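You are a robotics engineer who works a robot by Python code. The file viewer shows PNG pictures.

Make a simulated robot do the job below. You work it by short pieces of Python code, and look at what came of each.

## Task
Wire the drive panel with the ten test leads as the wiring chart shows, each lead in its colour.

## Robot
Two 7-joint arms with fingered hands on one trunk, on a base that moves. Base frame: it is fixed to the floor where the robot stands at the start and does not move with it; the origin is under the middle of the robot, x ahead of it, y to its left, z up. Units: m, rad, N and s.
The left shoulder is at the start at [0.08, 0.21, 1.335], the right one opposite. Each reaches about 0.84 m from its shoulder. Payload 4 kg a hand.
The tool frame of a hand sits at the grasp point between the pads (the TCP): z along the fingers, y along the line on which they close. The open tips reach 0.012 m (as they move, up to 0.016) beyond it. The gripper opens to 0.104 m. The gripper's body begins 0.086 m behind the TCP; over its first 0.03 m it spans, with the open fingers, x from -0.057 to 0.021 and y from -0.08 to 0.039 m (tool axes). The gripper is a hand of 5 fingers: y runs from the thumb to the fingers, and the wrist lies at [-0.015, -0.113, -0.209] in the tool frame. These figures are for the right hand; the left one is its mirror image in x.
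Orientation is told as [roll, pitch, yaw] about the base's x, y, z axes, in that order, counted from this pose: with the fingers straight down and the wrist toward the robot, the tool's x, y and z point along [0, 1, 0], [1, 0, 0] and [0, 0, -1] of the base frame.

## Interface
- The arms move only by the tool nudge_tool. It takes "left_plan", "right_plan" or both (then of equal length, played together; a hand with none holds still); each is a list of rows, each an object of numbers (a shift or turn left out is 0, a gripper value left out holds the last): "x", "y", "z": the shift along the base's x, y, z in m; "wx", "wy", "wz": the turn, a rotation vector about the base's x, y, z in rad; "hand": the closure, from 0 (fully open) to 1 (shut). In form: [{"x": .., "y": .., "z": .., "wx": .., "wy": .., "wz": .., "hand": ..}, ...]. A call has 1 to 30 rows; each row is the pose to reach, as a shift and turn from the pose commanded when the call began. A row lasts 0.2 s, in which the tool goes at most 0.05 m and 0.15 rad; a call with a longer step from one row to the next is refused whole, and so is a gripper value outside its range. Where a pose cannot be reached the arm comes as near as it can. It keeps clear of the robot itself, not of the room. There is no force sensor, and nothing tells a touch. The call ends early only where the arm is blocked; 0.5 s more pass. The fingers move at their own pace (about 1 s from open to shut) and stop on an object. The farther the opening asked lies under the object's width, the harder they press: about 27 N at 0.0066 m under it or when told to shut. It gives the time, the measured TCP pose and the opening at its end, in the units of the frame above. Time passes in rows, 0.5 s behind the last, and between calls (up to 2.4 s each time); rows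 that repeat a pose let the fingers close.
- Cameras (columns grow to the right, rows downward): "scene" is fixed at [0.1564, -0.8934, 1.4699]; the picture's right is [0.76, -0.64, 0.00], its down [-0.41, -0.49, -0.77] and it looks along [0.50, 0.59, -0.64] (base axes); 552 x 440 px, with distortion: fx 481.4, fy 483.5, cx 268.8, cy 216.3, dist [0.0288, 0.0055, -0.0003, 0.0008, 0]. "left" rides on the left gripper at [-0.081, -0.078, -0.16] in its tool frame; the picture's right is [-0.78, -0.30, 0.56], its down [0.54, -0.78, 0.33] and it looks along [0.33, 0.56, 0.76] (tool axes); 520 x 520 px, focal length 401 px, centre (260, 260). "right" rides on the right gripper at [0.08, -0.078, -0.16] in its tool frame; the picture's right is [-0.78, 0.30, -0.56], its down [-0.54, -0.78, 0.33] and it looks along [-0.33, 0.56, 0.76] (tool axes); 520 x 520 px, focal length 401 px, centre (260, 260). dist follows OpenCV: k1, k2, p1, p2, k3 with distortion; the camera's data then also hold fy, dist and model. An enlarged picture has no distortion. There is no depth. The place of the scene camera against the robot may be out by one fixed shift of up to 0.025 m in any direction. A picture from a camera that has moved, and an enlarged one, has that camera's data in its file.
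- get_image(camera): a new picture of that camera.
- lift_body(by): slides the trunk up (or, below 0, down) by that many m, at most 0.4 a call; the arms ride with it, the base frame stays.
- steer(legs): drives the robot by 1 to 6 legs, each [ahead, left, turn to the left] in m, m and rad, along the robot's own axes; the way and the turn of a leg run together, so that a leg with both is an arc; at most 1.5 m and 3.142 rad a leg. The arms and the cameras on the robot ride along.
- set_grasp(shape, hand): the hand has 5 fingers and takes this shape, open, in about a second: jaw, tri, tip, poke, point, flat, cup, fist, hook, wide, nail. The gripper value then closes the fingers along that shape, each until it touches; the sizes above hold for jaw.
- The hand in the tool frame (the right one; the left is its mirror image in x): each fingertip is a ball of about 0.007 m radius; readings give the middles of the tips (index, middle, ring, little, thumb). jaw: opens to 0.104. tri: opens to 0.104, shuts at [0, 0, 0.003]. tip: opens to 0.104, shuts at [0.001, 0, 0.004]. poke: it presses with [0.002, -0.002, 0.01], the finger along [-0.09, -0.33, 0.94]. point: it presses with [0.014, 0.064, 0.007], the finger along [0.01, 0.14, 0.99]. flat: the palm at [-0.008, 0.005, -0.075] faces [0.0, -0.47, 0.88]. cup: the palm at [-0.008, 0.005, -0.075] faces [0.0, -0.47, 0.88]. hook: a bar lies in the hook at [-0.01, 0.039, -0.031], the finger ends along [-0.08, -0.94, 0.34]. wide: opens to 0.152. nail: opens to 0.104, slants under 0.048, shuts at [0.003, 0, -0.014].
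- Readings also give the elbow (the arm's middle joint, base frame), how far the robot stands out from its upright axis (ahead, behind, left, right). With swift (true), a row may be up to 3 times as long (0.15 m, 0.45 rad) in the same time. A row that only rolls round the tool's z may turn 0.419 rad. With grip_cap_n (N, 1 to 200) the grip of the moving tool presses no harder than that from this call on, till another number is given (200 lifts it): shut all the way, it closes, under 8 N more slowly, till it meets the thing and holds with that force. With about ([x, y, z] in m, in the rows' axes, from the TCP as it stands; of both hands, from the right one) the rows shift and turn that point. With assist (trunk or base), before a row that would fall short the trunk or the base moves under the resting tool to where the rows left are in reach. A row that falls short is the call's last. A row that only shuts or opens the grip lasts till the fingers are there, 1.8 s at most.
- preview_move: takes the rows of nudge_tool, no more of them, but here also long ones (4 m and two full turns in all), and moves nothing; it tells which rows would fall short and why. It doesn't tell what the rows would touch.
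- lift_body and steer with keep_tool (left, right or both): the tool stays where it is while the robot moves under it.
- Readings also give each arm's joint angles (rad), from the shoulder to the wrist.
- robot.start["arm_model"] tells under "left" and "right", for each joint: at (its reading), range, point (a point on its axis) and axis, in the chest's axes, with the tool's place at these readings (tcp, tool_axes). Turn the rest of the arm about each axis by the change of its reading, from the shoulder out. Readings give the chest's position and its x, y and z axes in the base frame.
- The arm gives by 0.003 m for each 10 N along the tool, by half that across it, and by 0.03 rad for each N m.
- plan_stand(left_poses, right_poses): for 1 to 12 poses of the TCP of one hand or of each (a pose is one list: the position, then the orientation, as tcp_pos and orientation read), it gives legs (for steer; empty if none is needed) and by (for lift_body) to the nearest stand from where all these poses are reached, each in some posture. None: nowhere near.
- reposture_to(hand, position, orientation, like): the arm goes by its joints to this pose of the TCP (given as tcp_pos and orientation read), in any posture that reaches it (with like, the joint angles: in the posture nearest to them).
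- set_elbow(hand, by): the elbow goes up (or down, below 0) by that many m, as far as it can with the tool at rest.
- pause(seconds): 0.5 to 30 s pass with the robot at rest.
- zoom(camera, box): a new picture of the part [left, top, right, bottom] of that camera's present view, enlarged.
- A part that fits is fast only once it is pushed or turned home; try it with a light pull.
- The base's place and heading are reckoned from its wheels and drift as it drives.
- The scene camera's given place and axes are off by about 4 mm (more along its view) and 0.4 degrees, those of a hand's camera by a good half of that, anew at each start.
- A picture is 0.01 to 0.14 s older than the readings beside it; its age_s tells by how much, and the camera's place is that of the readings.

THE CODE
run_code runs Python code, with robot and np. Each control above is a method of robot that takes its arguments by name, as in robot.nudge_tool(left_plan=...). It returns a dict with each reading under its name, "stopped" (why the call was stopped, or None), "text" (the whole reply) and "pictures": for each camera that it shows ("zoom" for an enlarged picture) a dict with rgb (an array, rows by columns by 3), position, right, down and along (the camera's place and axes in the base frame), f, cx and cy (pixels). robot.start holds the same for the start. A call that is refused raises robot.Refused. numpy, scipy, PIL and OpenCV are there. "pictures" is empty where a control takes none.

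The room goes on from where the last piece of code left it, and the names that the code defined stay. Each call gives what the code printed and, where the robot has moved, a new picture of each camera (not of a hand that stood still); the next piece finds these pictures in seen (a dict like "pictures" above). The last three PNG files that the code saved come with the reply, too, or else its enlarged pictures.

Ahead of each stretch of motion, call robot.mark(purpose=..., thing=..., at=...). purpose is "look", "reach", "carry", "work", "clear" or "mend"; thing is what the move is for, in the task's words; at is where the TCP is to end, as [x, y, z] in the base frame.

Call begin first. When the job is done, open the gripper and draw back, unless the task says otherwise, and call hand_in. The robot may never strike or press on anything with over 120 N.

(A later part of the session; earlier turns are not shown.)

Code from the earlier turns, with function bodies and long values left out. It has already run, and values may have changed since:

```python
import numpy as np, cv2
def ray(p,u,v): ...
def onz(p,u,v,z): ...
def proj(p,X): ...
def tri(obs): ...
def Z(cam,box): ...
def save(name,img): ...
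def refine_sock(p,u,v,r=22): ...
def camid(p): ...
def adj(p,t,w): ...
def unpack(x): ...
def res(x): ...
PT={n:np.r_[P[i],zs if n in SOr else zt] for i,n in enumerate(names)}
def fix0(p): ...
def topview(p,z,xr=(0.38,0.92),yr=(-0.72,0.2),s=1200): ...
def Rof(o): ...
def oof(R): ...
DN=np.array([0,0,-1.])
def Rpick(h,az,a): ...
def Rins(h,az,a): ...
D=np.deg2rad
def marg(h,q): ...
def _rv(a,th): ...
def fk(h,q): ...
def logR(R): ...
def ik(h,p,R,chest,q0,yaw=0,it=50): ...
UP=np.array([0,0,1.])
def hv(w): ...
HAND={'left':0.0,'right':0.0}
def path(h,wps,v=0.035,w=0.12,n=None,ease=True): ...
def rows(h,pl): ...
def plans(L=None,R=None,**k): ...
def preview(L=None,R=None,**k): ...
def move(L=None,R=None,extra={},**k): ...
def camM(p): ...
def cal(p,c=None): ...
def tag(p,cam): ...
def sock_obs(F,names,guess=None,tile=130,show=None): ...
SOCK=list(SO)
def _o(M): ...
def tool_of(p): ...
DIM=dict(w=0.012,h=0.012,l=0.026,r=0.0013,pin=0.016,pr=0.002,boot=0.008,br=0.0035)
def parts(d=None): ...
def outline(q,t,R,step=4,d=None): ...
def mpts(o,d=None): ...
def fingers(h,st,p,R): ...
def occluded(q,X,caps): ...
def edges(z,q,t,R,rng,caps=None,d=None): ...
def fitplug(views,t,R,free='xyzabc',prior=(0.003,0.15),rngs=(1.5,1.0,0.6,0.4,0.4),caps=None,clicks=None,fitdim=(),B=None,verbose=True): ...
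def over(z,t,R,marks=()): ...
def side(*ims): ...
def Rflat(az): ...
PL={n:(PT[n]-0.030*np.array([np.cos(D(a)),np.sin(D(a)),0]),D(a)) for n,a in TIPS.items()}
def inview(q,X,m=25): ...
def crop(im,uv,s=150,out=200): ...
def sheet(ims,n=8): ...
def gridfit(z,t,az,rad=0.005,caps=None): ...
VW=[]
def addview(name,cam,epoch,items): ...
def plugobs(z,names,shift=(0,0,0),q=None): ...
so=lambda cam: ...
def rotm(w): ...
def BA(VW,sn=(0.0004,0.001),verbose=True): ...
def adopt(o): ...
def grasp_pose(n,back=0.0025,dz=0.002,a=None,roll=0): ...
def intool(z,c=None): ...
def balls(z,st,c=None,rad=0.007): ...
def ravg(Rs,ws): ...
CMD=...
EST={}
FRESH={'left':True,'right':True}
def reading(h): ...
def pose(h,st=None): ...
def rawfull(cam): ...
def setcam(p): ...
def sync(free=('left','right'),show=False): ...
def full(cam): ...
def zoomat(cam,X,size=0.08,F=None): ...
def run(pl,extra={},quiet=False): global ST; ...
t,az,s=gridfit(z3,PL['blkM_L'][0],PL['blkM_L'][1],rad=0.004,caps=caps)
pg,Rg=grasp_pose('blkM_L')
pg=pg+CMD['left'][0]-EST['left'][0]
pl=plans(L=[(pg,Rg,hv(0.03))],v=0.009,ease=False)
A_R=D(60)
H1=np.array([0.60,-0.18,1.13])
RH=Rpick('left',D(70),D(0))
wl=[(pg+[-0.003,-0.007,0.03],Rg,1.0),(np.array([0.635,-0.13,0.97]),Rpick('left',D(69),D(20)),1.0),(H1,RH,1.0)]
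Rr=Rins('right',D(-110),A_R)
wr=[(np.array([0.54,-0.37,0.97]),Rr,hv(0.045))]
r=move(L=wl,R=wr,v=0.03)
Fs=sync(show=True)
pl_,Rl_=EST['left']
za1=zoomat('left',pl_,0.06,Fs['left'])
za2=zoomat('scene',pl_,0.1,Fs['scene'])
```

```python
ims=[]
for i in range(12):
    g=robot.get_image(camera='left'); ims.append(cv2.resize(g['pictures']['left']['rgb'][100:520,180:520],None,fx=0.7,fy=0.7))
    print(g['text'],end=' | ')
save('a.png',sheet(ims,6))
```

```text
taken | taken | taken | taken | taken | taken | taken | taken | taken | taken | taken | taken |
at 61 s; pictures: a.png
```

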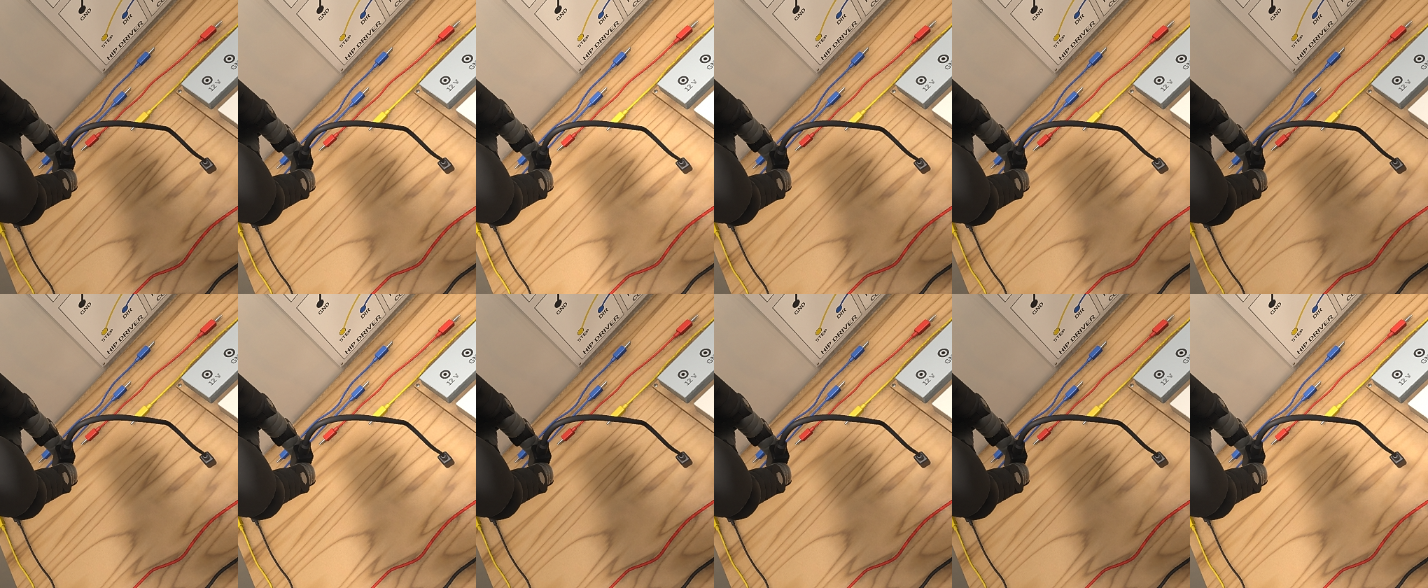

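```python
ims=[]
for dt in (0.5,0.5,0.5,0.5,3,0.5,0.5,0.5,5,0.5,0.5,0.5):
    ST=robot.pause(seconds=dt)
    g=robot.get_image(camera='left'); im=cv2.resize(g['pictures']['left']['rgb'][100:520,180:520],None,fx=0.7,fy=0.7); cv2.putText(im,str(ST['t']),(3,14),0,0.5,(255,255,255)); ims.append(im)
print(ST['left_gripper_width'],ST['left_fingertips'])
save('a.png',sheet(ims,6))
```

```text
0.0049 [[-0.0015, 0.0109, 0.0044], [0.0076, -0.0025, -0.0593], [0.026, -0.0043, -0.0652], [0.0367, -0.005, -0.0711], [-0.0001, -0.0107, 0.0038]]
at 74 s; pictures: scene, a.png
```

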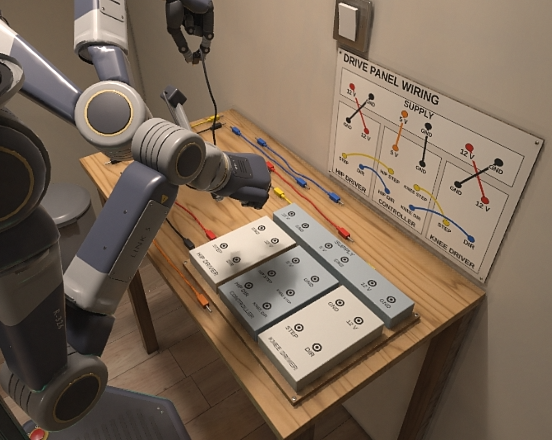

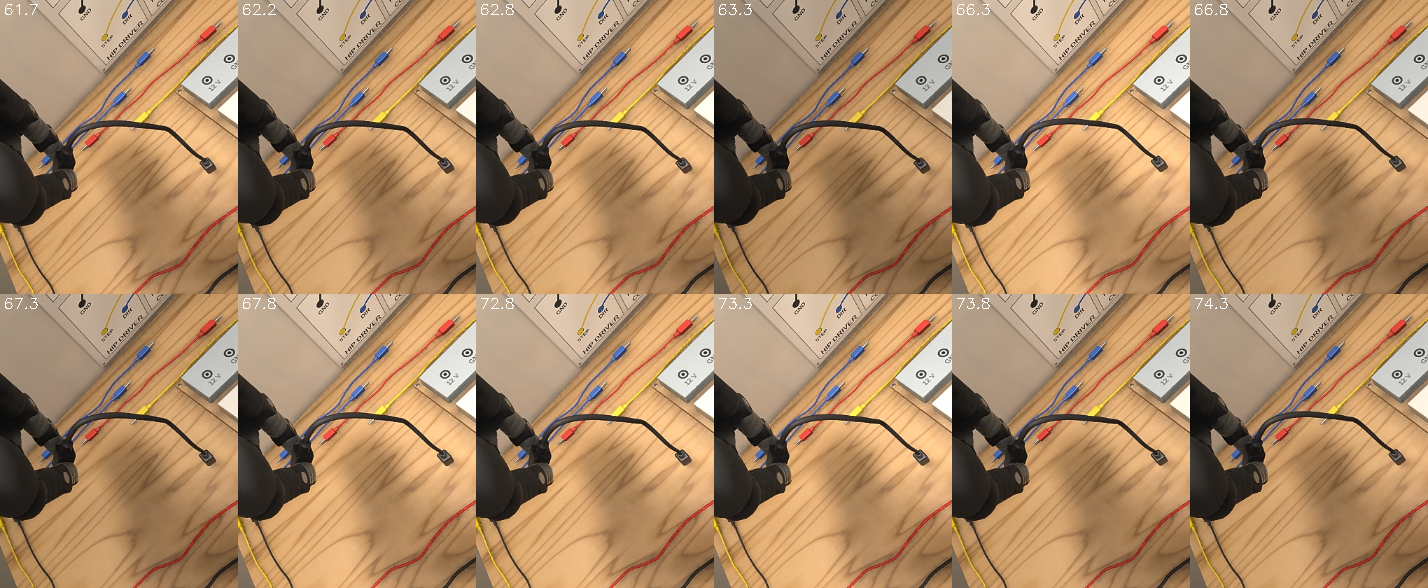

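```python
Fs=sync(show=True)
pl_,Rl_=EST['left']
zb1=zoomat('left',pl_,0.06,Fs['left']); zb2=zoomat('scene',pl_,0.1,Fs['scene'])
X,e=tri([(cal(Fs['left']),180+207/0.7,100+164/0.7),(cal(Fs['scene']),215,138)]); print(X,e)
hz={c:zoomat(c,X,0.09,Fs[c]) for c in Fs}
save('a.png',side(zb1['rgb'],zb2['rgb'],Fs['right']['rgb'])); save('b.png',side(*[hz[c]['rgb'] for c in ('left','right','scene')]))
```

```text
left tcp-cmd [0.8 0.4 0.2] cam-cmd [-0.2  1.8 -0.3] rot [ 0.1 -0.9 -1. ] [ 2.7 -1.4  1.1]
right tcp-cmd [-0.5  1.3  0.4] cam-cmd [ 1.1 -0.4  0. ] rot [ 0.2  6.6 -1.4] [ 0.3  4.  -1.6]
[ 0.5688 -0.2497  1.0046] [0.009044661304921384, 0.009044661304921575]
at 74 s; pictures: a.png, b.png
```

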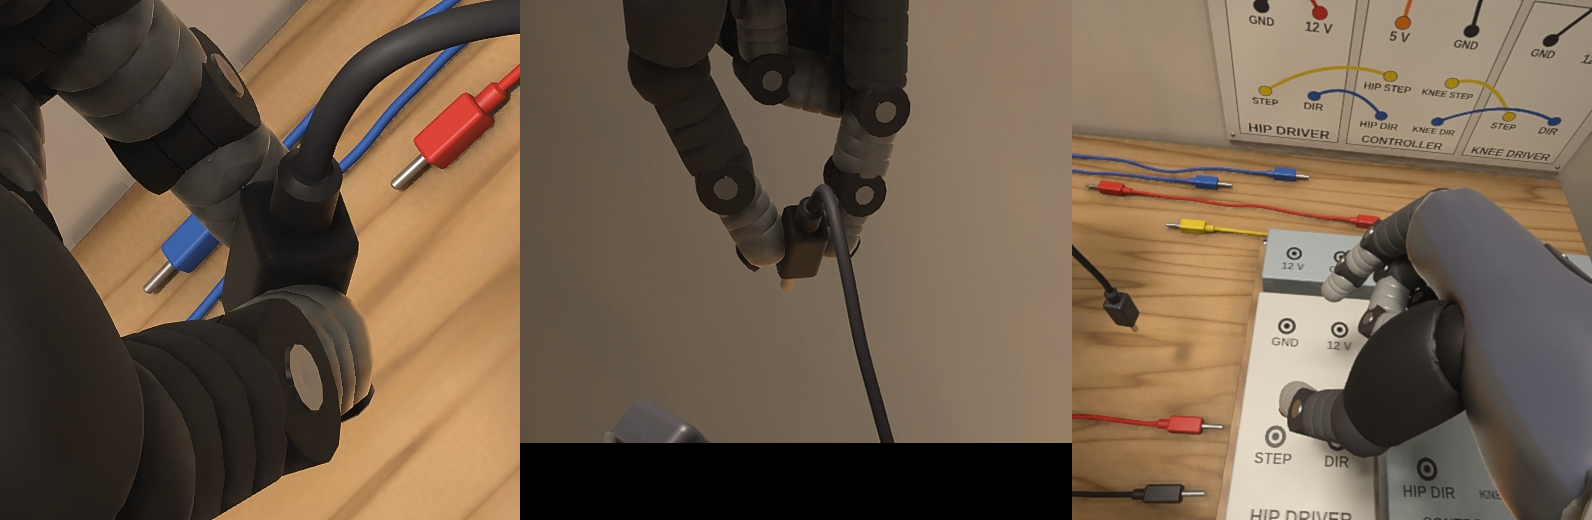

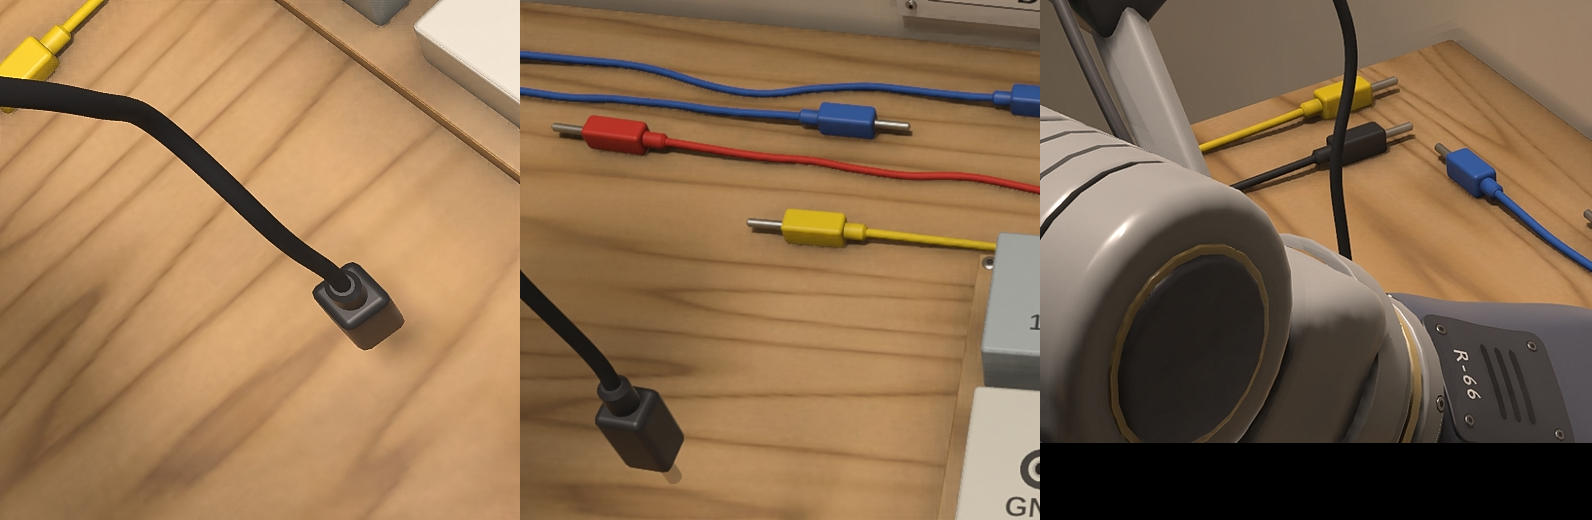

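```python
def Rvert(az):  # plug pin down, its pinch axis across azimuth az
    L=np.array([np.cos(az),np.sin(az),0]); return np.stack([DN,np.cross(L,DN),L],1)
def desc(t,R):
    e=R[:,0]; return 'centre %s pin dir %s tilt %.1f face az %.1f'%(t,np.round(e,3),np.rad2deg(np.arccos(-e[2])),np.rad2deg(np.arctan2(R[1,2],R[0,2])))
def socks(Fs,cams=('left','right'),name='v',names=None):
    for c in cams:
        o=sock_obs(Fs[c],names or SOCK)
        if o: addview(name+c[0],c,1,[(n,v[0],v[1],v[2],0.15*v[0]['f']/((PT[n]-v[0]['position'])@v[0]['along'])/1000,None) for n,v in o.items() if v[3]>0.9])
        if VW and not VW[-1]['obs']: VW.pop()
        print(c,{n:(round(v[3],2),np.round(v[4][:2]*1000,1).tolist()) for n,v in o.items()})
socks(Fs,name='h1')
ims=[]
for c,ns in (('left',['blue2_R','red2_R','yel2_L','red2_L']),('right',['blue2_R','blue1_R','yel2_L','red2_L','red1_R','blk1_R'])):
    it=[]
    for n in ns: it+=plugobs(zoomat(c,PL[n][0],0.08,Fs[c]),[n])
    V=[V for V in VW if V['name']=='h1'+c[0]][0]; V['obs']+=it
o=BA(VW); adopt(o)
Xb,e=tri([(cal(hz['left']),342,287),(cal(hz['right']),95,388)]); print(Xb,e)
best=None
for az in (0,30,60):
    t,R=fitplug([hz['left'],hz['right']],Xb+[0,0,-0.022],Rvert(D(az)),prior=(0.004,0.3),clicks=[(0,'boot',342,287),(1,'boot',95,388),(1,'tip',156,479)],rngs=(2,1.5,1,0.6,0.4))
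    print(desc(t,R)); ims.append(crop(over(hz['left'],t,R),proj(cal(hz['left']),t),200)); ims.append(crop(over(hz['right'],t,R),proj(cal(hz['right']),t),200))
save('a.png',sheet(ims))
```

```text
left {'S12a': (0.95, [0.3, -1.0]), 'SGa': (0.94, [0.2, -1.3])}
right {'S12a': (0.96, [1.0, 0.2]), 'HG': (0.95, [0.6, 0.1]), 'H12': (0.93, [0.7, -0.0]), 'HS': (0.93, [0.3, 0.0]), 'CHD': (0.94, [0.5, -0.3])}
scene [ 13.1  -4.6 -10.5  -1.2  10.5   4.8] sd [1.8 1.9 1.8 1.1 1.  1.4]
left [ 2.   0.7  2.8 -2.1  1.   0.5] sd [1.  1.1 1.1 1.4 1.6 1.4]
right [ 0.1  0.6 -1.9  1.2  1.9 -1.1] sd [0.9 1.1 1.2 1.3 1.5 1.3]
odo [ 0.0034 -0.0055  0.0034] zs 0.8420+-0.0010 zt 0.8051+-0.0010
L2 5 rms 0.46 [ 0.2  0.1  0.3  0.1 -0.4  0.4]
L1 6 rms 0.48 [-0.1  0.1 -0.2 -0.1  0.4  0. ]
R1 15 rms 0.09 [-0.1 -0.2  0.1 -0.5 -0.   0. ]
L0 6 rms 0.42 [ 0.1 -0.4  0.1 -0.9 -0.5 -0.2]
R0 18 rms 0.58 [-0.1  0.3  0.2  0.7 -0.4  0.8]
S 45 rms 0.35 [ 0. -0. -0.  0.  0.  0.]
L3 3 rms 0.47 [-0.1 -0.1 -0.1 -0.   0.2  0.1]
h1l 6 rms 0.43 [-0.   0.2 -0.1  0.8 -0.1 -0.2]
h1r 11 rms 0.48 [ 0.1  0.  -0.2 -0.2  0.8 -0.5]
[ 0.5793 -0.2522  0.9388] [1.3713837554496179e-05, 1.3713837554651984e-05]
 edges 62 good 52 med mm 0.08
 edges 85 good 35 med mm 0.16
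 shift [-1.5  0.  -0.7] turn [11.7 -0.4  0.3] {}
centre [ 0.5786 -0.2522  0.9183] pin dir [ 0.007  0.004 -1.   ] tilt 0.5 face az -11.7
 edges 61 good 20 med mm 0.15
 edges 90 good 59 med mm 0.08
 shift [-1.5  0.7  0.8] turn [16.6  2.1  0.8] {}
centre [ 0.5796 -0.2511  0.9183] pin dir [-0.038 -0.    -0.999] tilt 2.2 face az 13.4
 edges 62 good 54 med mm 0.06
 edges 85 good 36 med mm 0.13
 shift [-1.5  0.6 -0.3] turn [-18.4  -0.3  -0.4] {}
centre [ 0.5786 -0.2522  0.9183] pin dir [ 0.008  0.002 -1.   ] tilt 0.5 face az 78.4
at 74 s; pictures: a.png
```

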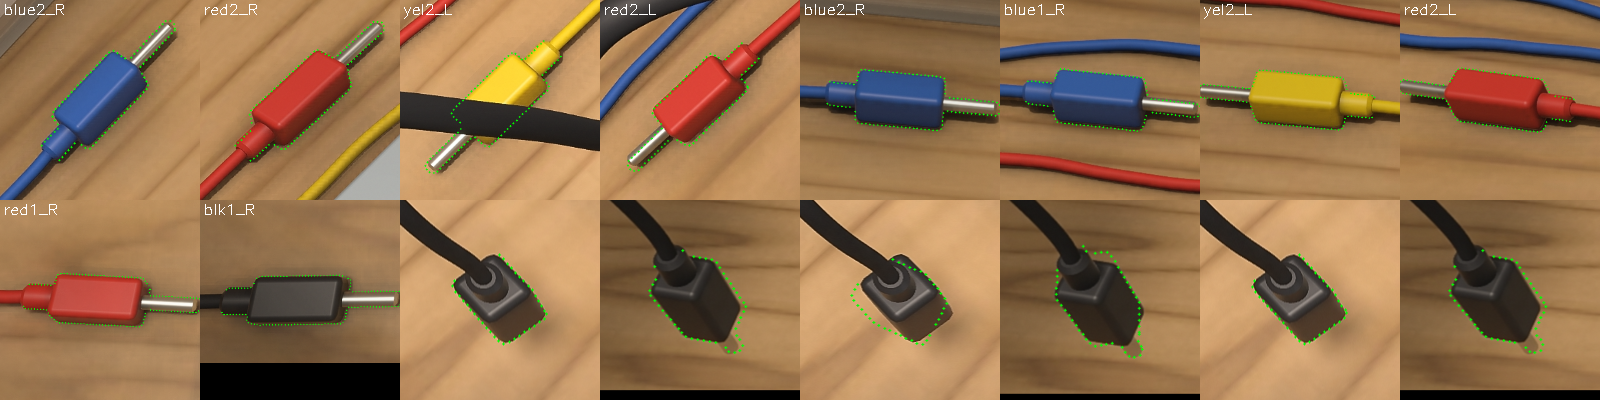

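```python
th,Rh=fitplug([hz['left'],hz['right']],[0.5786,-0.2522,0.9183],Rvert(D(-12)),prior=(0.004,0.3),rngs=(1.5,1.5,1,0.6,0.4,0.4),fitdim=('w','h','l','pin','boot','br'))
print(desc(th,Rh))
zz=zoomat('left',PL['red2_R'][0],0.07,Fs['left']); zz2=zoomat('right',PL['red1_R'][0],0.06,Fs['right']); zz3=zoomat('right',PL['blk1_R'][0],0.06,Fs['right'])
fitplug([zz2],PL['red1_R'][0],Rflat(PL['red1_R'][1]),free='xyc',fitdim=('w','h','l','pin','boot','br'),rngs=(1,1,0.6,0.4,0.4))
fitplug([zz3],PL['blk1_R'][0],Rflat(PL['blk1_R'][1]),free='xyc',fitdim=('w','h','l','pin','boot','br'),rngs=(1,1,0.6,0.4,0.4))
h2={c:zoomat(c,th,0.055,Fs[c]) for c in ('left','right')}
save('a.png',side(over(h2['left'],th,Rh),over(h2['right'],th,Rh),over(zz2,PL['red1_R'][0],Rflat(PL['red1_R'][1]))))
```

```text
edges 56 good 52 med mm 0.06
 edges 84 good 84 med mm 0.01
 shift [-1.   0.  -0.4] turn [-2.4  1.2  0.7] {'w': np.float64(11.55), 'h': np.float64(11.26), 'l': np.float64(25.22), 'pin': np.float64(16.46), 'boot': np.float64(8.88), 'br': np.float64(3.5)}
centre [ 0.5783 -0.2521  0.9193] pin dir [-0.019  0.016 -1.   ] tilt 1.4 face az -9.6
 edges 151 good 134 med mm 0.06
 shift [ 0.1 -0.1  0. ] turn [0.  0.  2.5] {'w': np.float64(11.49), 'h': np.float64(12.95), 'l': np.float64(25.9), 'pin': np.float64(17.16), 'boot': np.float64(9.02), 'br': np.float64(3.56)}
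 edges 148 good 122 med mm 0.04
 shift [-0.2  0.3  0. ] turn [0.  0.  1.4] {'w': np.float64(11.2), 'h': np.float64(13.4), 'l': np.float64(25.11), 'pin': np.float64(16.4), 'boot': np.float64(9.18), 'br': np.float64(3.5)}
at 74 s; pictures: a.png
```

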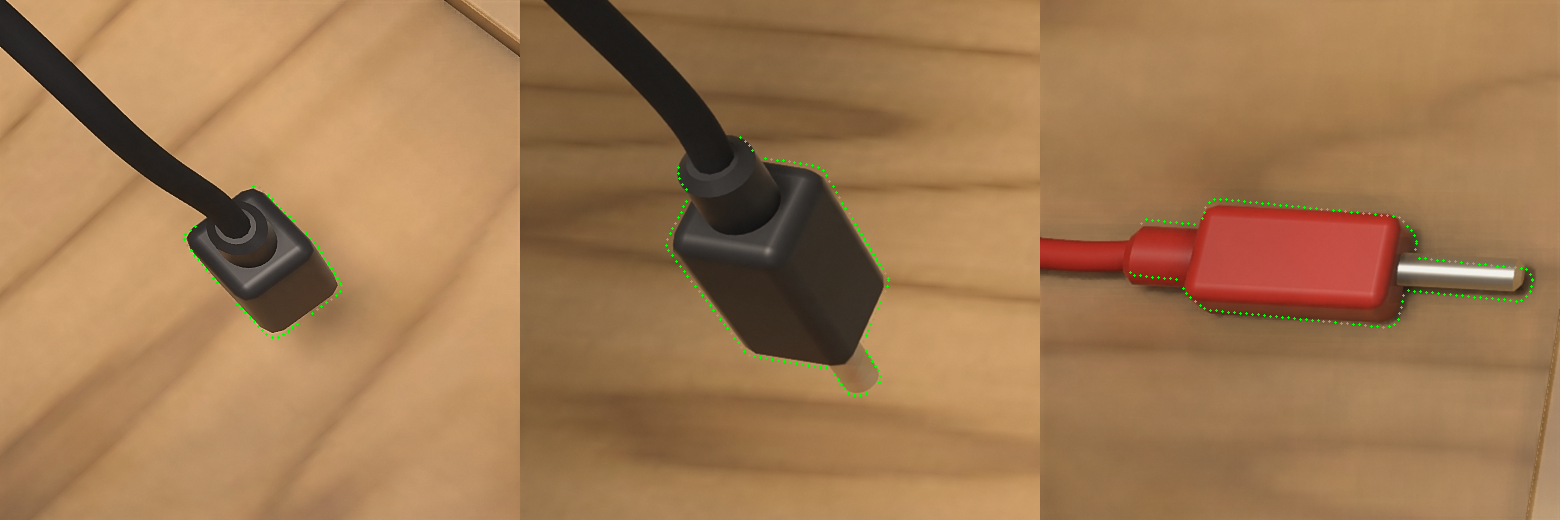

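```python
DIM.update(w=0.0113,h=0.0113,l=0.0251,pin=0.0162,boot=0.009,br=0.0035)
th,Rh=fitplug([h2['left'],h2['right']],th,Rh,prior=(0.004,0.3),rngs=(1,0.6,0.4,0.4)); print(desc(th,Rh))
BMR=np.array([0.0,0,0.0038])
def hang_grasp(th,az,a=None,up=0.0025):
    R=Rins('right',az,A_R if a is None else a); return th+[0,0,up]-R@BMR,R
azr=D(-100); pgr,Rgr=hang_grasp(th,azr); L=np.array([np.cos(azr),np.sin(azr),0])
robot.mark(purpose='reach',thing='black test lead, hanging plug',at=list(pgr))
r=move(R=[(pgr+0.03*L+[0,0,0.008],Rgr,hv(0.034)),(pgr,Rgr,hv(0.034),0.015)],v=0.03)
Fs=sync(show=True)
h3={c:zoomat(c,th,0.06,Fs[c]) for c in ('left','right')}
caps=fingers('right',ST,*EST['right'])
t2,R2=fitplug([h3['left'],h3['right']],th,Rh,prior=(0.003,0.1),caps=caps); print(desc(t2,R2))
pr_,Rr_=EST['right']; ft=np.array(ST['right_fingertips']); print(ft[[0,4]], 'plug in tool',Rr_.T@(t2-pr_))
save('a.png',side(*[over(h3[c],t2,R2,[pr_+Rr_@ft[0],pr_+Rr_@ft[4]]) for c in h3]))
```

```text
edges 58 good 38 med mm 0.14
 edges 89 good 89 med mm 0.08
 shift [ 0. -0. -0.] turn [-0.9  0.2 -0.2] {}
centre [ 0.5782 -0.2521  0.9193] pin dir [-0.023  0.013 -1.   ] tilt 1.5 face az -8.6
right 7 rows; at [ 0.5729 -0.2774  0.9319] err mm [ -5.  -23.4   6.9] rot [-0.001  0.005 -0.006] w 0.0348 q [-0.32  0.14 -0.26  1.94 -0.01 -1.28  0.82]
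left tcp-cmd [0.7 0.6 0.3] cam-cmd [-0.3  1.9 -0.2] rot [ 0.1 -0.9 -1. ] [ 2.6 -1.6  1.1]
right tcp-cmd [ -5.  -23.4   6.9] cam-cmd [ -2.9 -24.    6.6] rot [-0.7  5.2 -6.5] [-0.8  2.  -8.9]
 edges 58 good 36 med mm 0.04
 edges 71 good 71 med mm 0.07
 shift [ 0.1 -0.8  1.7] turn [ 1.2 -0.  -0.6] {}
centre [ 0.5798 -0.2531  0.9191] pin dir [-0.024  0.003 -1.   ] tilt 1.4 face az -9.8
[[ 0.0001  0.0252  0.0038]
 [ 0.0001 -0.0246  0.0031]] plug in tool [0.0156 0.0013 0.0235]
at 76 s; pictures: scene, right, a.png
```

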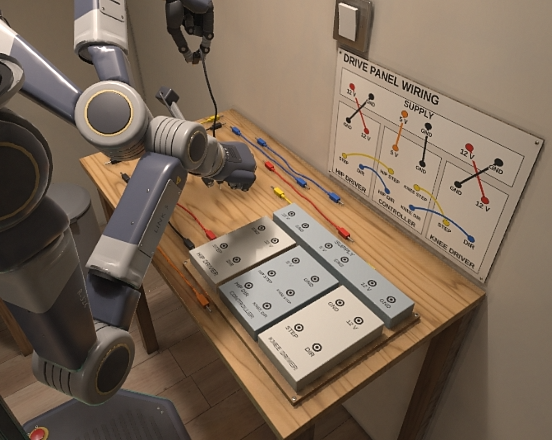

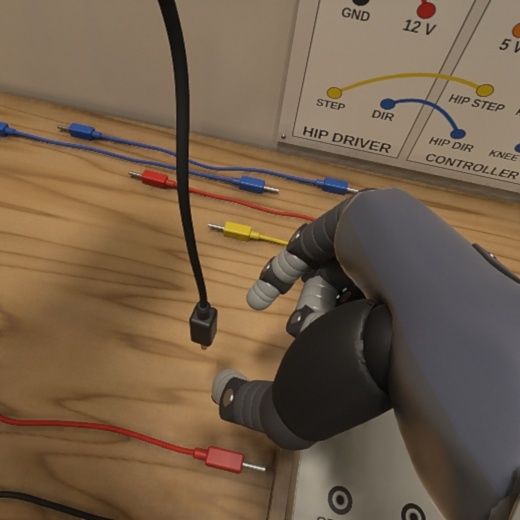

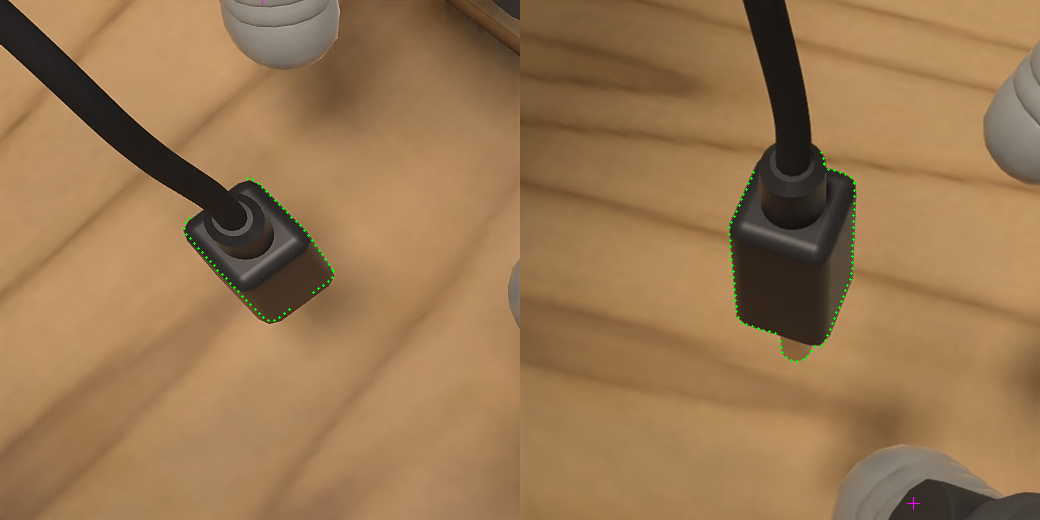

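```python
print(ST['text'])
print(CMD['right'][0])
preview(R=[(pgr,Rgr,hv(0.034))]);
```

```text
t: 75.7
left_tcp_pos: [0.6007, -0.179, 1.1302]
left_orientation: [0.001, -0.001, -0.35]
left_gripper_width: 0.0049
left_shape: tip
left_fingertips: [[-0.0015, 0.0109, 0.0044], [0.0076, -0.0025, -0.0593], [0.026, -0.0043, -0.0652], [0.0367, -0.005, -0.0711], [-0.0009, -0.0099, 0.0031]]
left_joint angles: [-0.864, 1.232, 0.869, 2.068, -0.871, -2.018, -0.878]
left_elbow: [0.3865, -0.3128, 1.1325]
right_tcp_pos: [0.5729, -0.2774, 0.9319]
right_orientation: [0.522, 0.005, -0.181]
right_gripper_width: 0.0348
right_shape: tip
right_fingertips: [[0.0001, 0.0252, 0.0038], [-0.0094, -0.0041, -0.0474], [-0.0238, -0.0075, -0.0556], [-0.0355, -0.0075, -0.0619], [0.0001, -0.0246, 0.0031]]
right_joint angles: [-0.325, 0.14, -0.262, 1.944, -0.007, -1.276, 0.822]
right_elbow: [0.2149, -0.4847, 0.943]
right hand out of reach, approached as far as the arm can: row 5 (row 5: the arm would meet the other arm; short by 0.012 m and 0.0 rad)
right joints allow a turn about the tool's z of: [0.0, -4.014]
trunk travel left (down, up): [-0.62, 0.22]
robot x, y, heading: [0.1382, -0.2642, -0.138]
stands out: [0.49, 0.27, 0.301, 0.292]
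chest position: [0.1425, -0.268, 1.2436]
chest axes: [[0.9906, -0.1369, -0.002], [0.1369, 0.9906, 0.0002], [0.002, -0.0005, 1.0]]
[ 0.5739 -0.2777  0.9318]
1 rows: right hand would fall short: row 1 (row 1: the arm would meet the other arm; short by 0.025 m and 0.0 rad; the last pose is in reach with the trunk moved by 0.05 m; with assist the robot looks for a place from which the rows are in reach)
right fingertips at the last pose, as now bent (base frame): [[0.601, -0.256, 0.922], [0.568, -0.285, 0.962], [0.562, -0.301, 0.962], [0.558, -0.314, 0.961], [0.553, -0.249, 0.923]]
at 76 s; pictures: scene
```

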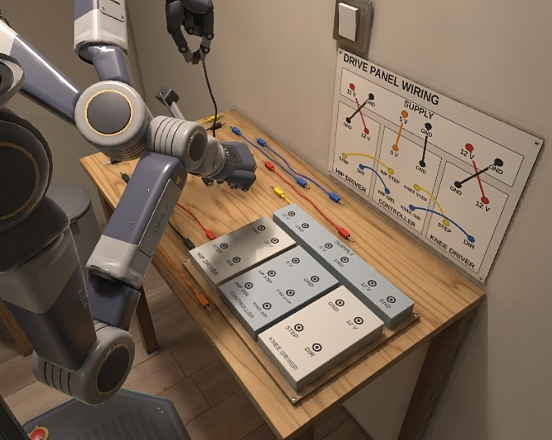

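```python
for a in (55,50,45):
    p_,R_=hang_grasp(t2,azr,D(a)); print(a,end=' '); r_=robot.preview_move(right_plan=rows('right',path('right',[(p_,R_,hv(0.034))]))); print(r_['text'].split('\n')[0])
print([k for k in r_])
# left postures for hanging poses
chest=np.array(ST['chest position']); qg=np.array([0.18,0.01,-0.1,1.53,-0.66,-0.67,-0.3])
for p in ([0.6,-0.18,1.13],[0.62,-0.16,1.09],[0.66,-0.16,1.10]):
  for az in (70,90):
    for lean in (0,20,40):
        R=Rpick('left',D(az),D(-lean)); q,e,pt=ik('left',p,R,chest,qg,yaw=-0.138)
        print(p,az,lean,np.round(q,2),'%.3f'%e,'elbow',np.round(pt[3],2))
```

```text
55 every row is in reach
50 every row is in reach
45 every row is in reach
['stopped', 'text', 'every row is in reach', 'right fingertips at the last pose, as now bent (base frame)', 'pictures']
[0.6, -0.18, 1.13] 70 0 [ 0.94  1.66 -1.21  2.06  1.31 -1.45  0.92] 0.000 elbow [0.44 0.16 1.26]
[0.6, -0.18, 1.13] 70 20 [ 1.12  1.46 -1.17  2.02  1.47 -1.28  0.79] 0.000 elbow [0.4  0.19 1.2 ]
[0.6, -0.18, 1.13] 70 40 [ 1.2   1.17 -1.11  1.95  1.6  -1.25  0.65] 0.000 elbow [0.37 0.18 1.12]
[0.6, -0.18, 1.13] 90 0 [-1.24  1.59  1.17  2.06 -1.37 -1.42 -0.69] 0.000 elbow [ 0.29 -0.37  1.24]
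[0.6, -0.18, 1.13] 90 20 [ 1.08  1.57 -1.21  2.14  1.26 -1.36  1.33] 0.000 elbow [0.41 0.18 1.24]
[0.6, -0.18, 1.13] 90 40 [ 1.25  1.17 -1.15  2.17  1.24 -1.24  1.16] 0.000 elbow [0.35 0.18 1.12]
[0.62, -0.16, 1.09] 70 0 [ 1.01  1.56 -1.33  2.05  1.2  -1.35  0.83] 0.000 elbow [0.43 0.17 1.24]
[0.62, -0.16, 1.09] 70 20 [ 1.17  1.35 -1.27  1.97  1.4  -1.22  0.66] 0.000 elbow [0.38 0.19 1.17]
[0.62, -0.16, 1.09] 70 40 [ 1.23  1.06 -1.15  1.86  1.55 -1.25  0.48] 0.000 elbow [0.35 0.17 1.09]
[0.62, -0.16, 1.09] 90 0 [-1.15  1.54  1.31  2.06 -1.22 -1.34 -0.77] 0.000 elbow [ 0.31 -0.36  1.23]
[0.62, -0.16, 1.09] 90 20 [ 1.15  1.44 -1.33  2.11  1.14 -1.27  1.22] 0.000 elbow [0.39 0.19 1.2 ]
[0.62, -0.16, 1.09] 90 40 [ 1.27  0.94 -1.15  2.1   1.15 -1.28  0.93] 0.000 elbow [0.33 0.15 1.06]
[0.66, -0.16, 1.1] 70 0 [ 0.94  1.56 -1.31  1.89  1.21 -1.34  0.73] 0.000 elbow [0.44 0.16 1.23]
[0.66, -0.16, 1.1] 70 20 [ 1.08  1.39 -1.24  1.81  1.43 -1.21  0.59] 0.000 elbow [0.41 0.18 1.18]
[0.66, -0.16, 1.1] 70 40 [ 1.13  1.15 -1.14  1.7   1.61 -1.21  0.44] 0.000 elbow [0.38 0.17 1.11]
[0.66, -0.16, 1.1] 90 0 [-1.04  1.55  1.3   1.91 -1.22 -1.35 -0.73] 0.000 elbow [ 0.35 -0.35  1.23]
[0.66, -0.16, 1.1] 90 20 [ 1.07  1.45 -1.3   1.96  1.17 -1.26  1.13] 0.000 elbow [0.41 0.18 1.2 ]
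[0.66, -0.16, 1.1] 90 40 [ 1.18  1.06 -1.15  1.95  1.2  -1.19  0.93] 0.000 elbow [0.36 0.16 1.09]
at 76 s; pictures: scene
```

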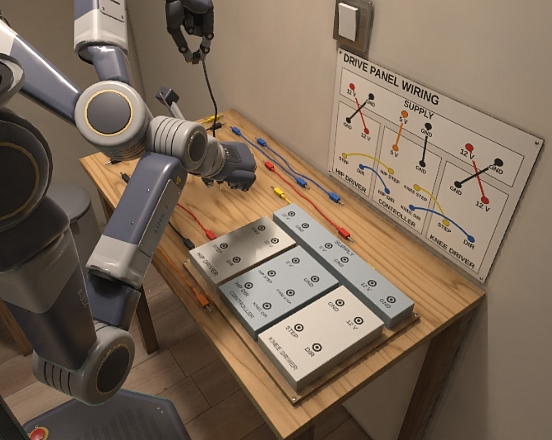

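```python
def run(pl,extra={},quiet=False):
    global ST
    rw={h+'_plan':rows(h,p) for h,p in pl.items()}
    r=robot.nudge_tool(**rw,**extra); ST=r
    odd=[l for l in r['text'].split('\n') if 'reach' in l or 'short' in l or 'block' in l or 'stop' in l]
    for h,p in pl.items():
        HAND[h]=p[-1][2]; pp,RR=reading(h); CMD[h]=(p[-1][0].copy(),p[-1][1].copy()); FRESH[h]=True
        if not quiet: print(h,len(p),'rows; at',pp,'err mm',np.round((pp-p[-1][0])*1000,1),'rot',np.round(logR(RR@p[-1][1].T),3),'w',r[h+'_gripper_width'],'q',np.round(r[h+'_joint angles'],2),'elbow',np.round(r[h+'_elbow'],2))
        if r['stopped'] or odd: CMD[h]=(pp,RR)
    if r['stopped'] or odd: print('!!!',r['stopped'],odd)
    return r
def ok(pl):
    r=robot.preview_move(**{h+'_plan':rows(h,p) for h,p in pl.items()}); good='every row is in reach' in r['text']
    if not good: print('PREVIEW',[l for l in r['text'].split('\n') if 'fingertips' not in l])
    return good
def move(L=None,R=None,extra={},**k):
    pl=plans(L,R,**k)
    if not ok(pl): raise RuntimeError('not in reach')
    return run(pl,extra)
A_R=D(55)
tq,Rq=fitplug([h3['right']],t2,R2,prior=(0.001,0.05),caps=caps); print(desc(tq,Rq))
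pgr,Rgr=hang_grasp(t2,azr); pgr=pgr+CMD['right'][0]-EST['right'][0]
r=move(R=[(pgr,Rgr,hv(0.034))],v=0.012)
Fs=sync(show=True)
h3={c:zoomat(c,t2,0.07,Fs[c]) for c in ('left','right')}
caps=fingers('right',ST,*EST['right'])
t3,R3=fitplug([h3['left'],h3['right']],t2,R2,prior=(0.003,0.1),caps=caps); print(desc(t3,R3))
pr_,Rr_=EST['right']; ft=np.array(ST['right_fingertips']); print(ft[[0,4]], 'plug - ballmid',t3-pr_-Rr_@BMR)
save('a.png',side(*[over(h3[c],t3,R3,[pr_+Rr_@ft[0],pr_+Rr_@ft[4]]) for c in h3]))
```

```text
edges 71 good 71 med mm 0.06
 shift [-1.8 -0.4 -0.8] turn [ 0.6 -0.3  0.1] {}
centre [ 0.579  -0.2534  0.921 ] pin dir [-0.019  0.004 -1.   ] tilt 1.1 face az -10.4
right 3 rows; at [ 0.5788 -0.2557  0.9258] err mm [-0.6 -0.4  1. ] rot [ 0.003 -0.003  0.01 ] w 0.0348 q [-0.33  0.12 -0.26  1.89  0.05 -1.14  0.85] elbow [ 0.21 -0.49  0.94]
left tcp-cmd [1.  0.7 0.1] cam-cmd [-0.   2.  -0.3] rot [ 0.1 -0.9 -1. ] [ 2.5 -1.3  1.1]
right tcp-cmd [-0.6 -0.4  1. ] cam-cmd [ 0.6 -0.4 -1.3] rot [ 2.8 -2.5  9.5] [ 2.2 -4.1  6.9]
 edges 57 good 40 med mm 0.08
 edges 70 good 70 med mm 0.07
 shift [-1.5  0.  -0.7] turn [ 0.3 -0.2  0.1] {}
centre [ 0.5791 -0.253   0.9206] pin dir [-0.02   0.004 -1.   ] tilt 1.2 face az -10.1
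[[ 0.0001  0.0252  0.0038]
 [ 0.0001 -0.0246  0.0031]] plug - ballmid [-0.0006  0.0003 -0.001 ]
at 77 s; pictures: scene, right, a.png
```

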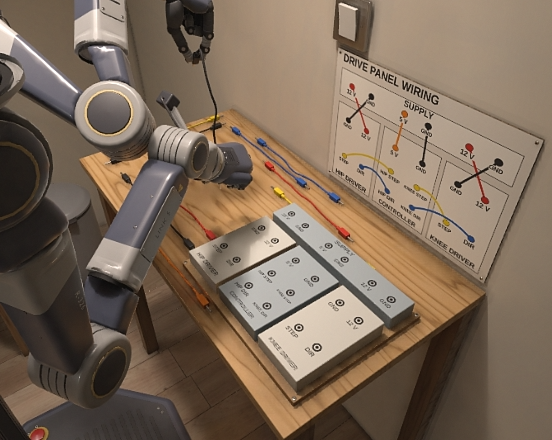

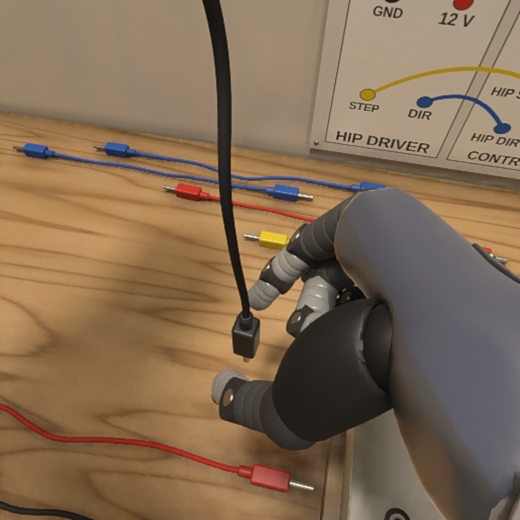

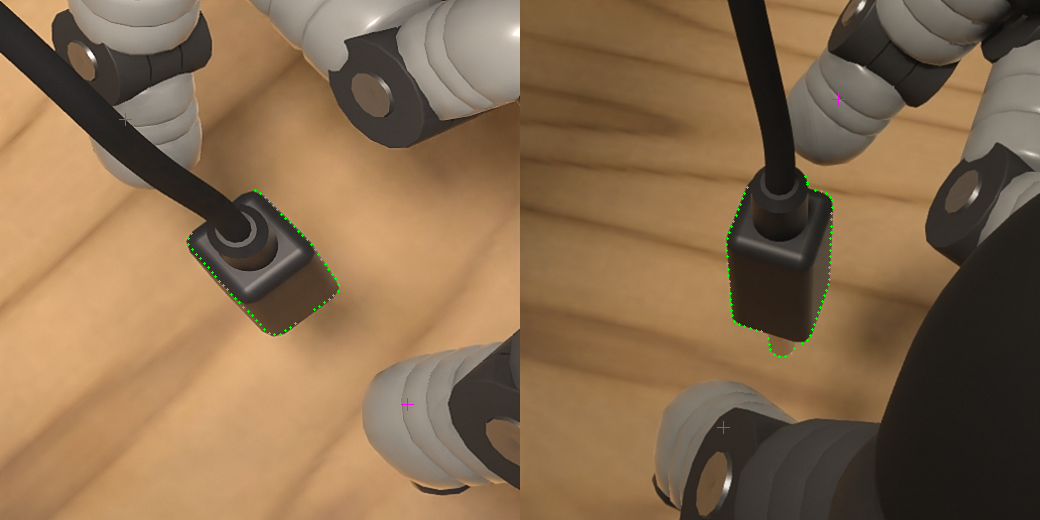

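```python
h3_=h3; ST3=ST; EST3=dict(EST)
r=run({'right':[(CMD['right'][0],CMD['right'][1],1.0)]})
print(np.array(r['right_fingertips'])[[0,4]])
Fs=sync(show=True)
h4={c:zoomat(c,t3,0.07,Fs[c]) for c in ('left','right')}
save('a.png',side(*[over(h4[c],t3,R3) for c in h4]))
```

```text
right 1 rows; at [ 0.5789 -0.2561  0.9261] err mm [-0.5 -0.7  1.4] rot [ 0.002 -0.004  0.005] w 0.0055 q [-0.33  0.12 -0.26  1.89  0.04 -1.14  0.85] elbow [ 0.21 -0.49  0.94]
[[ 0.0024  0.007   0.0037]
 [-0.0023 -0.0122  0.0018]]
left tcp-cmd [0.9 0.7 0.2] cam-cmd [-0.1  2.  -0.3] rot [ 0.1 -0.9 -1. ] [ 2.6 -1.4  1.1]
right tcp-cmd [-0.5 -0.7  1.4] cam-cmd [ 0.7 -0.7 -0.9] rot [ 1.8 -3.6  5.5] [ 1.6 -4.4  4. ]
at 79 s; pictures: scene, right, a.png
```

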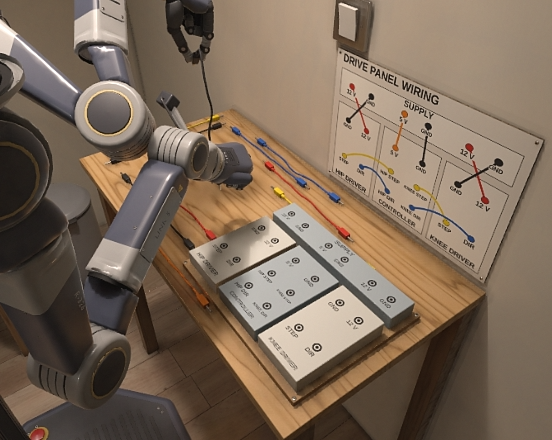

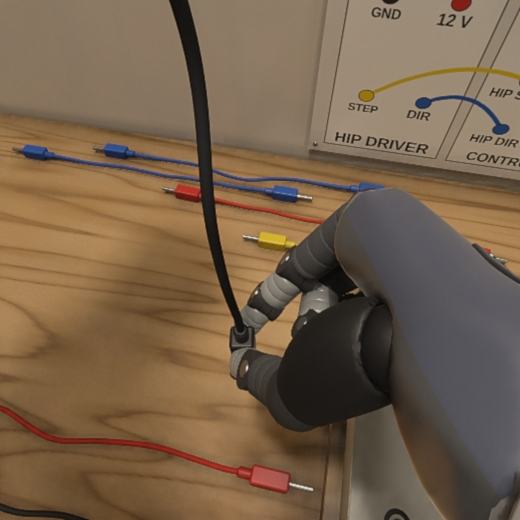

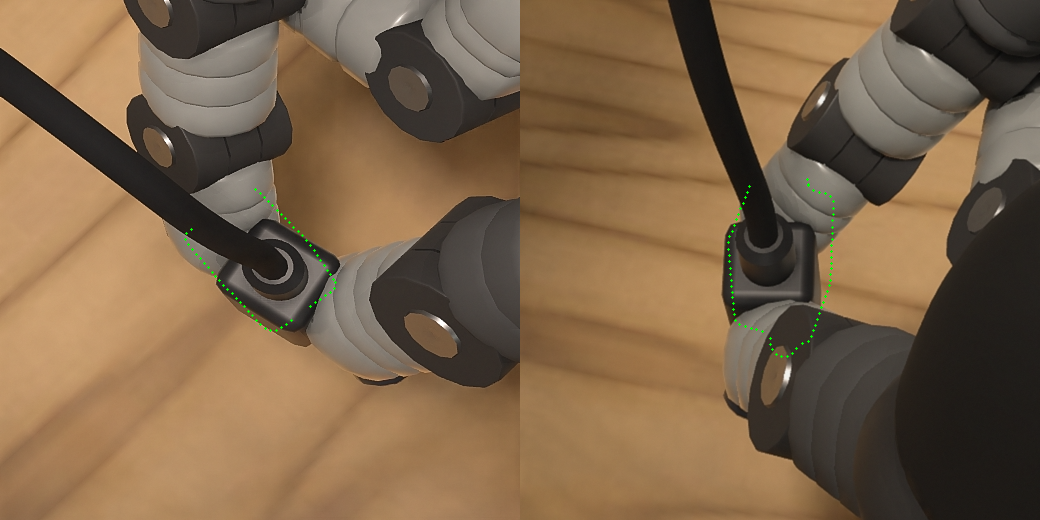

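```python
caps=fingers('right',ST,*EST['right'])
t4,R4=fitplug([h4['left'],h4['right']],t3,R3,prior=(0.004,0.3),caps=None,clicks=[(0,'boot',270,262),(1,'boot',242,238),(0,[-0.0125,0.005,0.005],222,282),(1,[-0.0125,0.005,0.005],207,298)][:2],rngs=())
best=[]
for da in (-20,0,20):
  for tl in (0,10,20):
    ax=np.array([np.cos(azr),np.sin(azr),0]); Rt=_rv(ax,D(tl))@_rv(UP,D(da))@R3
    for sg in (1,-1):
        Rt=_rv(ax,sg*D(tl))@_rv(UP,D(da))@R3
        Xb,e=tri([(cal(h4['left']),270,262),(cal(h4['right']),242,238)])
        tt,RR_=fitplug([h4['left'],h4['right']],Xb+Rt[:,0]*0.0215,Rt,prior=(0.003,0.2),caps=caps,rngs=(1.5,1,0.6,0.4),verbose=False)
        sc_=0
        for z in h4.values():
            q=cal(z); E=edges(z,q,tt,RR_,0.5,caps)
            if E is not None:
                rr=((proj(q,mpts(E[0])@RR_.T+tt)-E[1])*E[2]).sum(1); pxmm=q['f']/((tt-q['position'])@q['along'])/1000; sc_+=((np.abs(rr/pxmm)<0.2)&(E[3]*pxmm>0.3)).sum()
        best.append((sc_,tt,RR_))
best.sort(key=lambda b:-b[0])
for b in best[:4]: print(b[0],desc(b[1],b[2]))
_,t4,R4=best[0]; print(Xb,e)
save('a.png',side(*[over(h4[c],t4,R4) for c in h4]))
```

```text
shift [ 3.6 -0.4 -1.9] turn [ 0.  -9.3 -1.6] {}
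48 centre [ 0.5761 -0.2523  0.9199] pin dir [ 0.16  -0.01  -0.987] tilt 9.2 face az 5.2
48 centre [ 0.5756 -0.2524  0.9195] pin dir [ 0.115 -0.014 -0.993] tilt 6.7 face az 4.6
44 centre [ 0.5732 -0.2526  0.9213] pin dir [ 0.018 -0.015 -1.   ] tilt 1.3 face az 7.7
44 centre [ 0.5732 -0.2526  0.9213] pin dir [ 0.018 -0.015 -1.   ] tilt 1.3 face az 7.7
[ 0.5742 -0.252   0.9384] [0.000486327878406106, 0.0004863278784062161]
at 79 s; pictures: a.png
```

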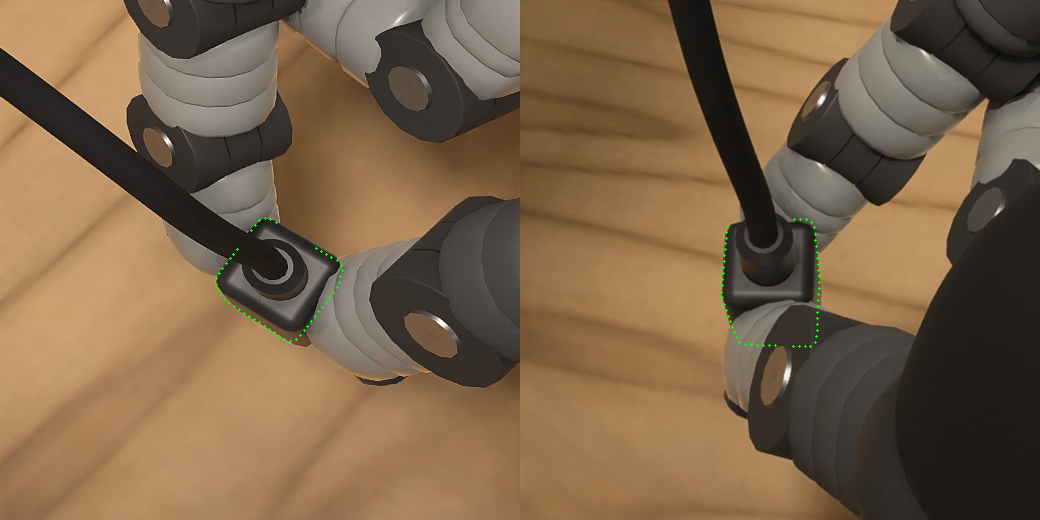

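```python
GR={}
pr_,Rr_=EST['right']; GR['right']=(Rr_.T@(t4-pr_),Rr_.T@R4)
pg0,Rg0=grasp_pose('blkM_L',dz=0.004); GR['left']=(Rg0.T@(PL['blkM_L'][0]-pg0),Rg0.T@Rflat(PL['blkM_L'][1]))
TIP=DIM['l']/2+DIM['pin']
def minrot(a,b):
    v=np.cross(a,b); s=np.linalg.norm(v); return np.eye(3) if s<1e-9 else _rv(v/s,np.arctan2(s,a@b))
def ins_pose(h,X,az,tipz):
    """tool pose with the pin upright, its tip tipz over the point X"""
    g,G=GR[h]; R=Rins(h,az,D(52)); R=minrot(R@G[:,0],DN)@R
    return np.array(X)+[0,0,tipz]-R@(g+TIP*G[:,0]),R
def plug_now(h,st=None):
    p,R=(st or EST)[h]; return p+R@GR[h][0],R@GR[h][1]
pR,RR1=ins_pose('right',PT['KG'],D(-115),0.014)
pL,RL1=ins_pose('left',PT['KG']+[0.045,0.125,0],D(85),0.035)
print(pR,pL)
wl=[(np.array([0.615,-0.25,1.02]),Rpick('left',D(75),D(-12)),1.0),(np.array([0.625,-0.36,0.96]),Rpick('left',D(82),D(-32)),1.0),(pL,RL1,1.0)]
wr=[(np.array([0.58,-0.36,0.935]),CMD['right'][1],1.0),(np.array([0.58,-0.50,0.925]),RR1,1.0),(pR,RR1,1.0)]
pl=plans(L=wl,R=wr,v=0.03)
print(len(pl['left']),np.round([np.linalg.norm(a[0]-b[0]) for a,b in zip(pl['left'],pl['right'])],3)); print(ok(pl))
```

```text
[ 0.5865 -0.5812  0.8891] [ 0.629  -0.4458  0.9112]
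14 [0.213 0.196 0.178 0.166 0.159 0.157 0.155 0.152 0.149 0.147 0.146 0.145 0.144 0.144]
True
at 79 s; pictures: scene
```

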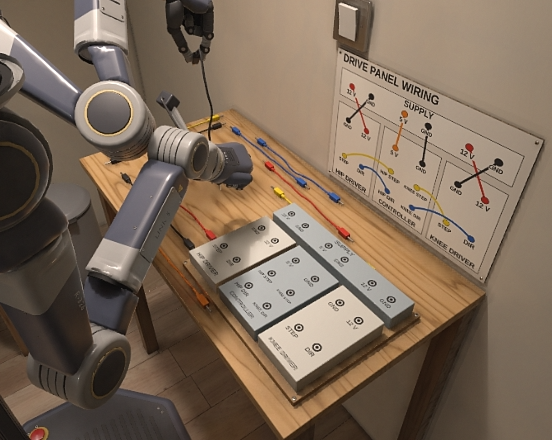

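```python
robot.mark(purpose='carry',thing='black test lead to knee driver GND',at=list(pR))
r=run(pl)
print(np.array(r['left_fingertips'])[[0,4]],np.array(r['right_fingertips'])[[0,4]])
Fs=sync(show=True)
def look(Fs,size=0.075):
    V={}
    for h in ('left','right'):
        if GR.get(h) is None: continue
        t,R=plug_now(h)
        for c in ('left','right','scene'):
            X=t+R[:,0]*(0.008 if c!=h else -0.004)
            if inview(cal(Fs[c]),X,8): V[h,c]=zoomat(c,X,size if c!=h else 0.05,Fs[c])
    return V
V=look(Fs)
for h in ('left','right'): save(h+'.png',side(*[over(V[k],*plug_now(h)) for k in V if k[0]==h]))
```

```text
left 14 rows; at [ 0.6298 -0.4451  0.9119] err mm [0.8 0.7 0.7] rot [-0.    -0.003  0.   ] w 0.0057 q [-1.42  1.06  1.75  1.56 -0.18 -0.94 -0.3 ] elbow [ 0.23 -0.33  1.1 ]
right 14 rows; at [ 0.5848 -0.58    0.8893] err mm [-1.7  1.2  0.2] rot [ 0.003 -0.006  0.004] w 0.0045 q [ 0.26  0.2   0.23  1.73  0.53 -1.46  0.12] elbow [ 0.23 -0.5   0.95]
[[-0.0017  0.0097  0.0039]
 [-0.0036 -0.0113  0.0027]] [[ 0.0006  0.0066  0.0042]
 [-0.0015 -0.0118  0.0021]]
left tcp-cmd [0.8 0.7 0.7] cam-cmd [-0.1 -0.4 -0. ] rot [-0.1 -3.   0.3] [-0.7 -1.5  0.4]
right tcp-cmd [-1.7  1.2  0.2] cam-cmd [-0.6  0.4 -1.3] rot [ 2.8 -5.9  3.8] [ 1.1 -4.1  2.7]
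at 83 s; pictures: scene, right, left, left.png, right.png
```

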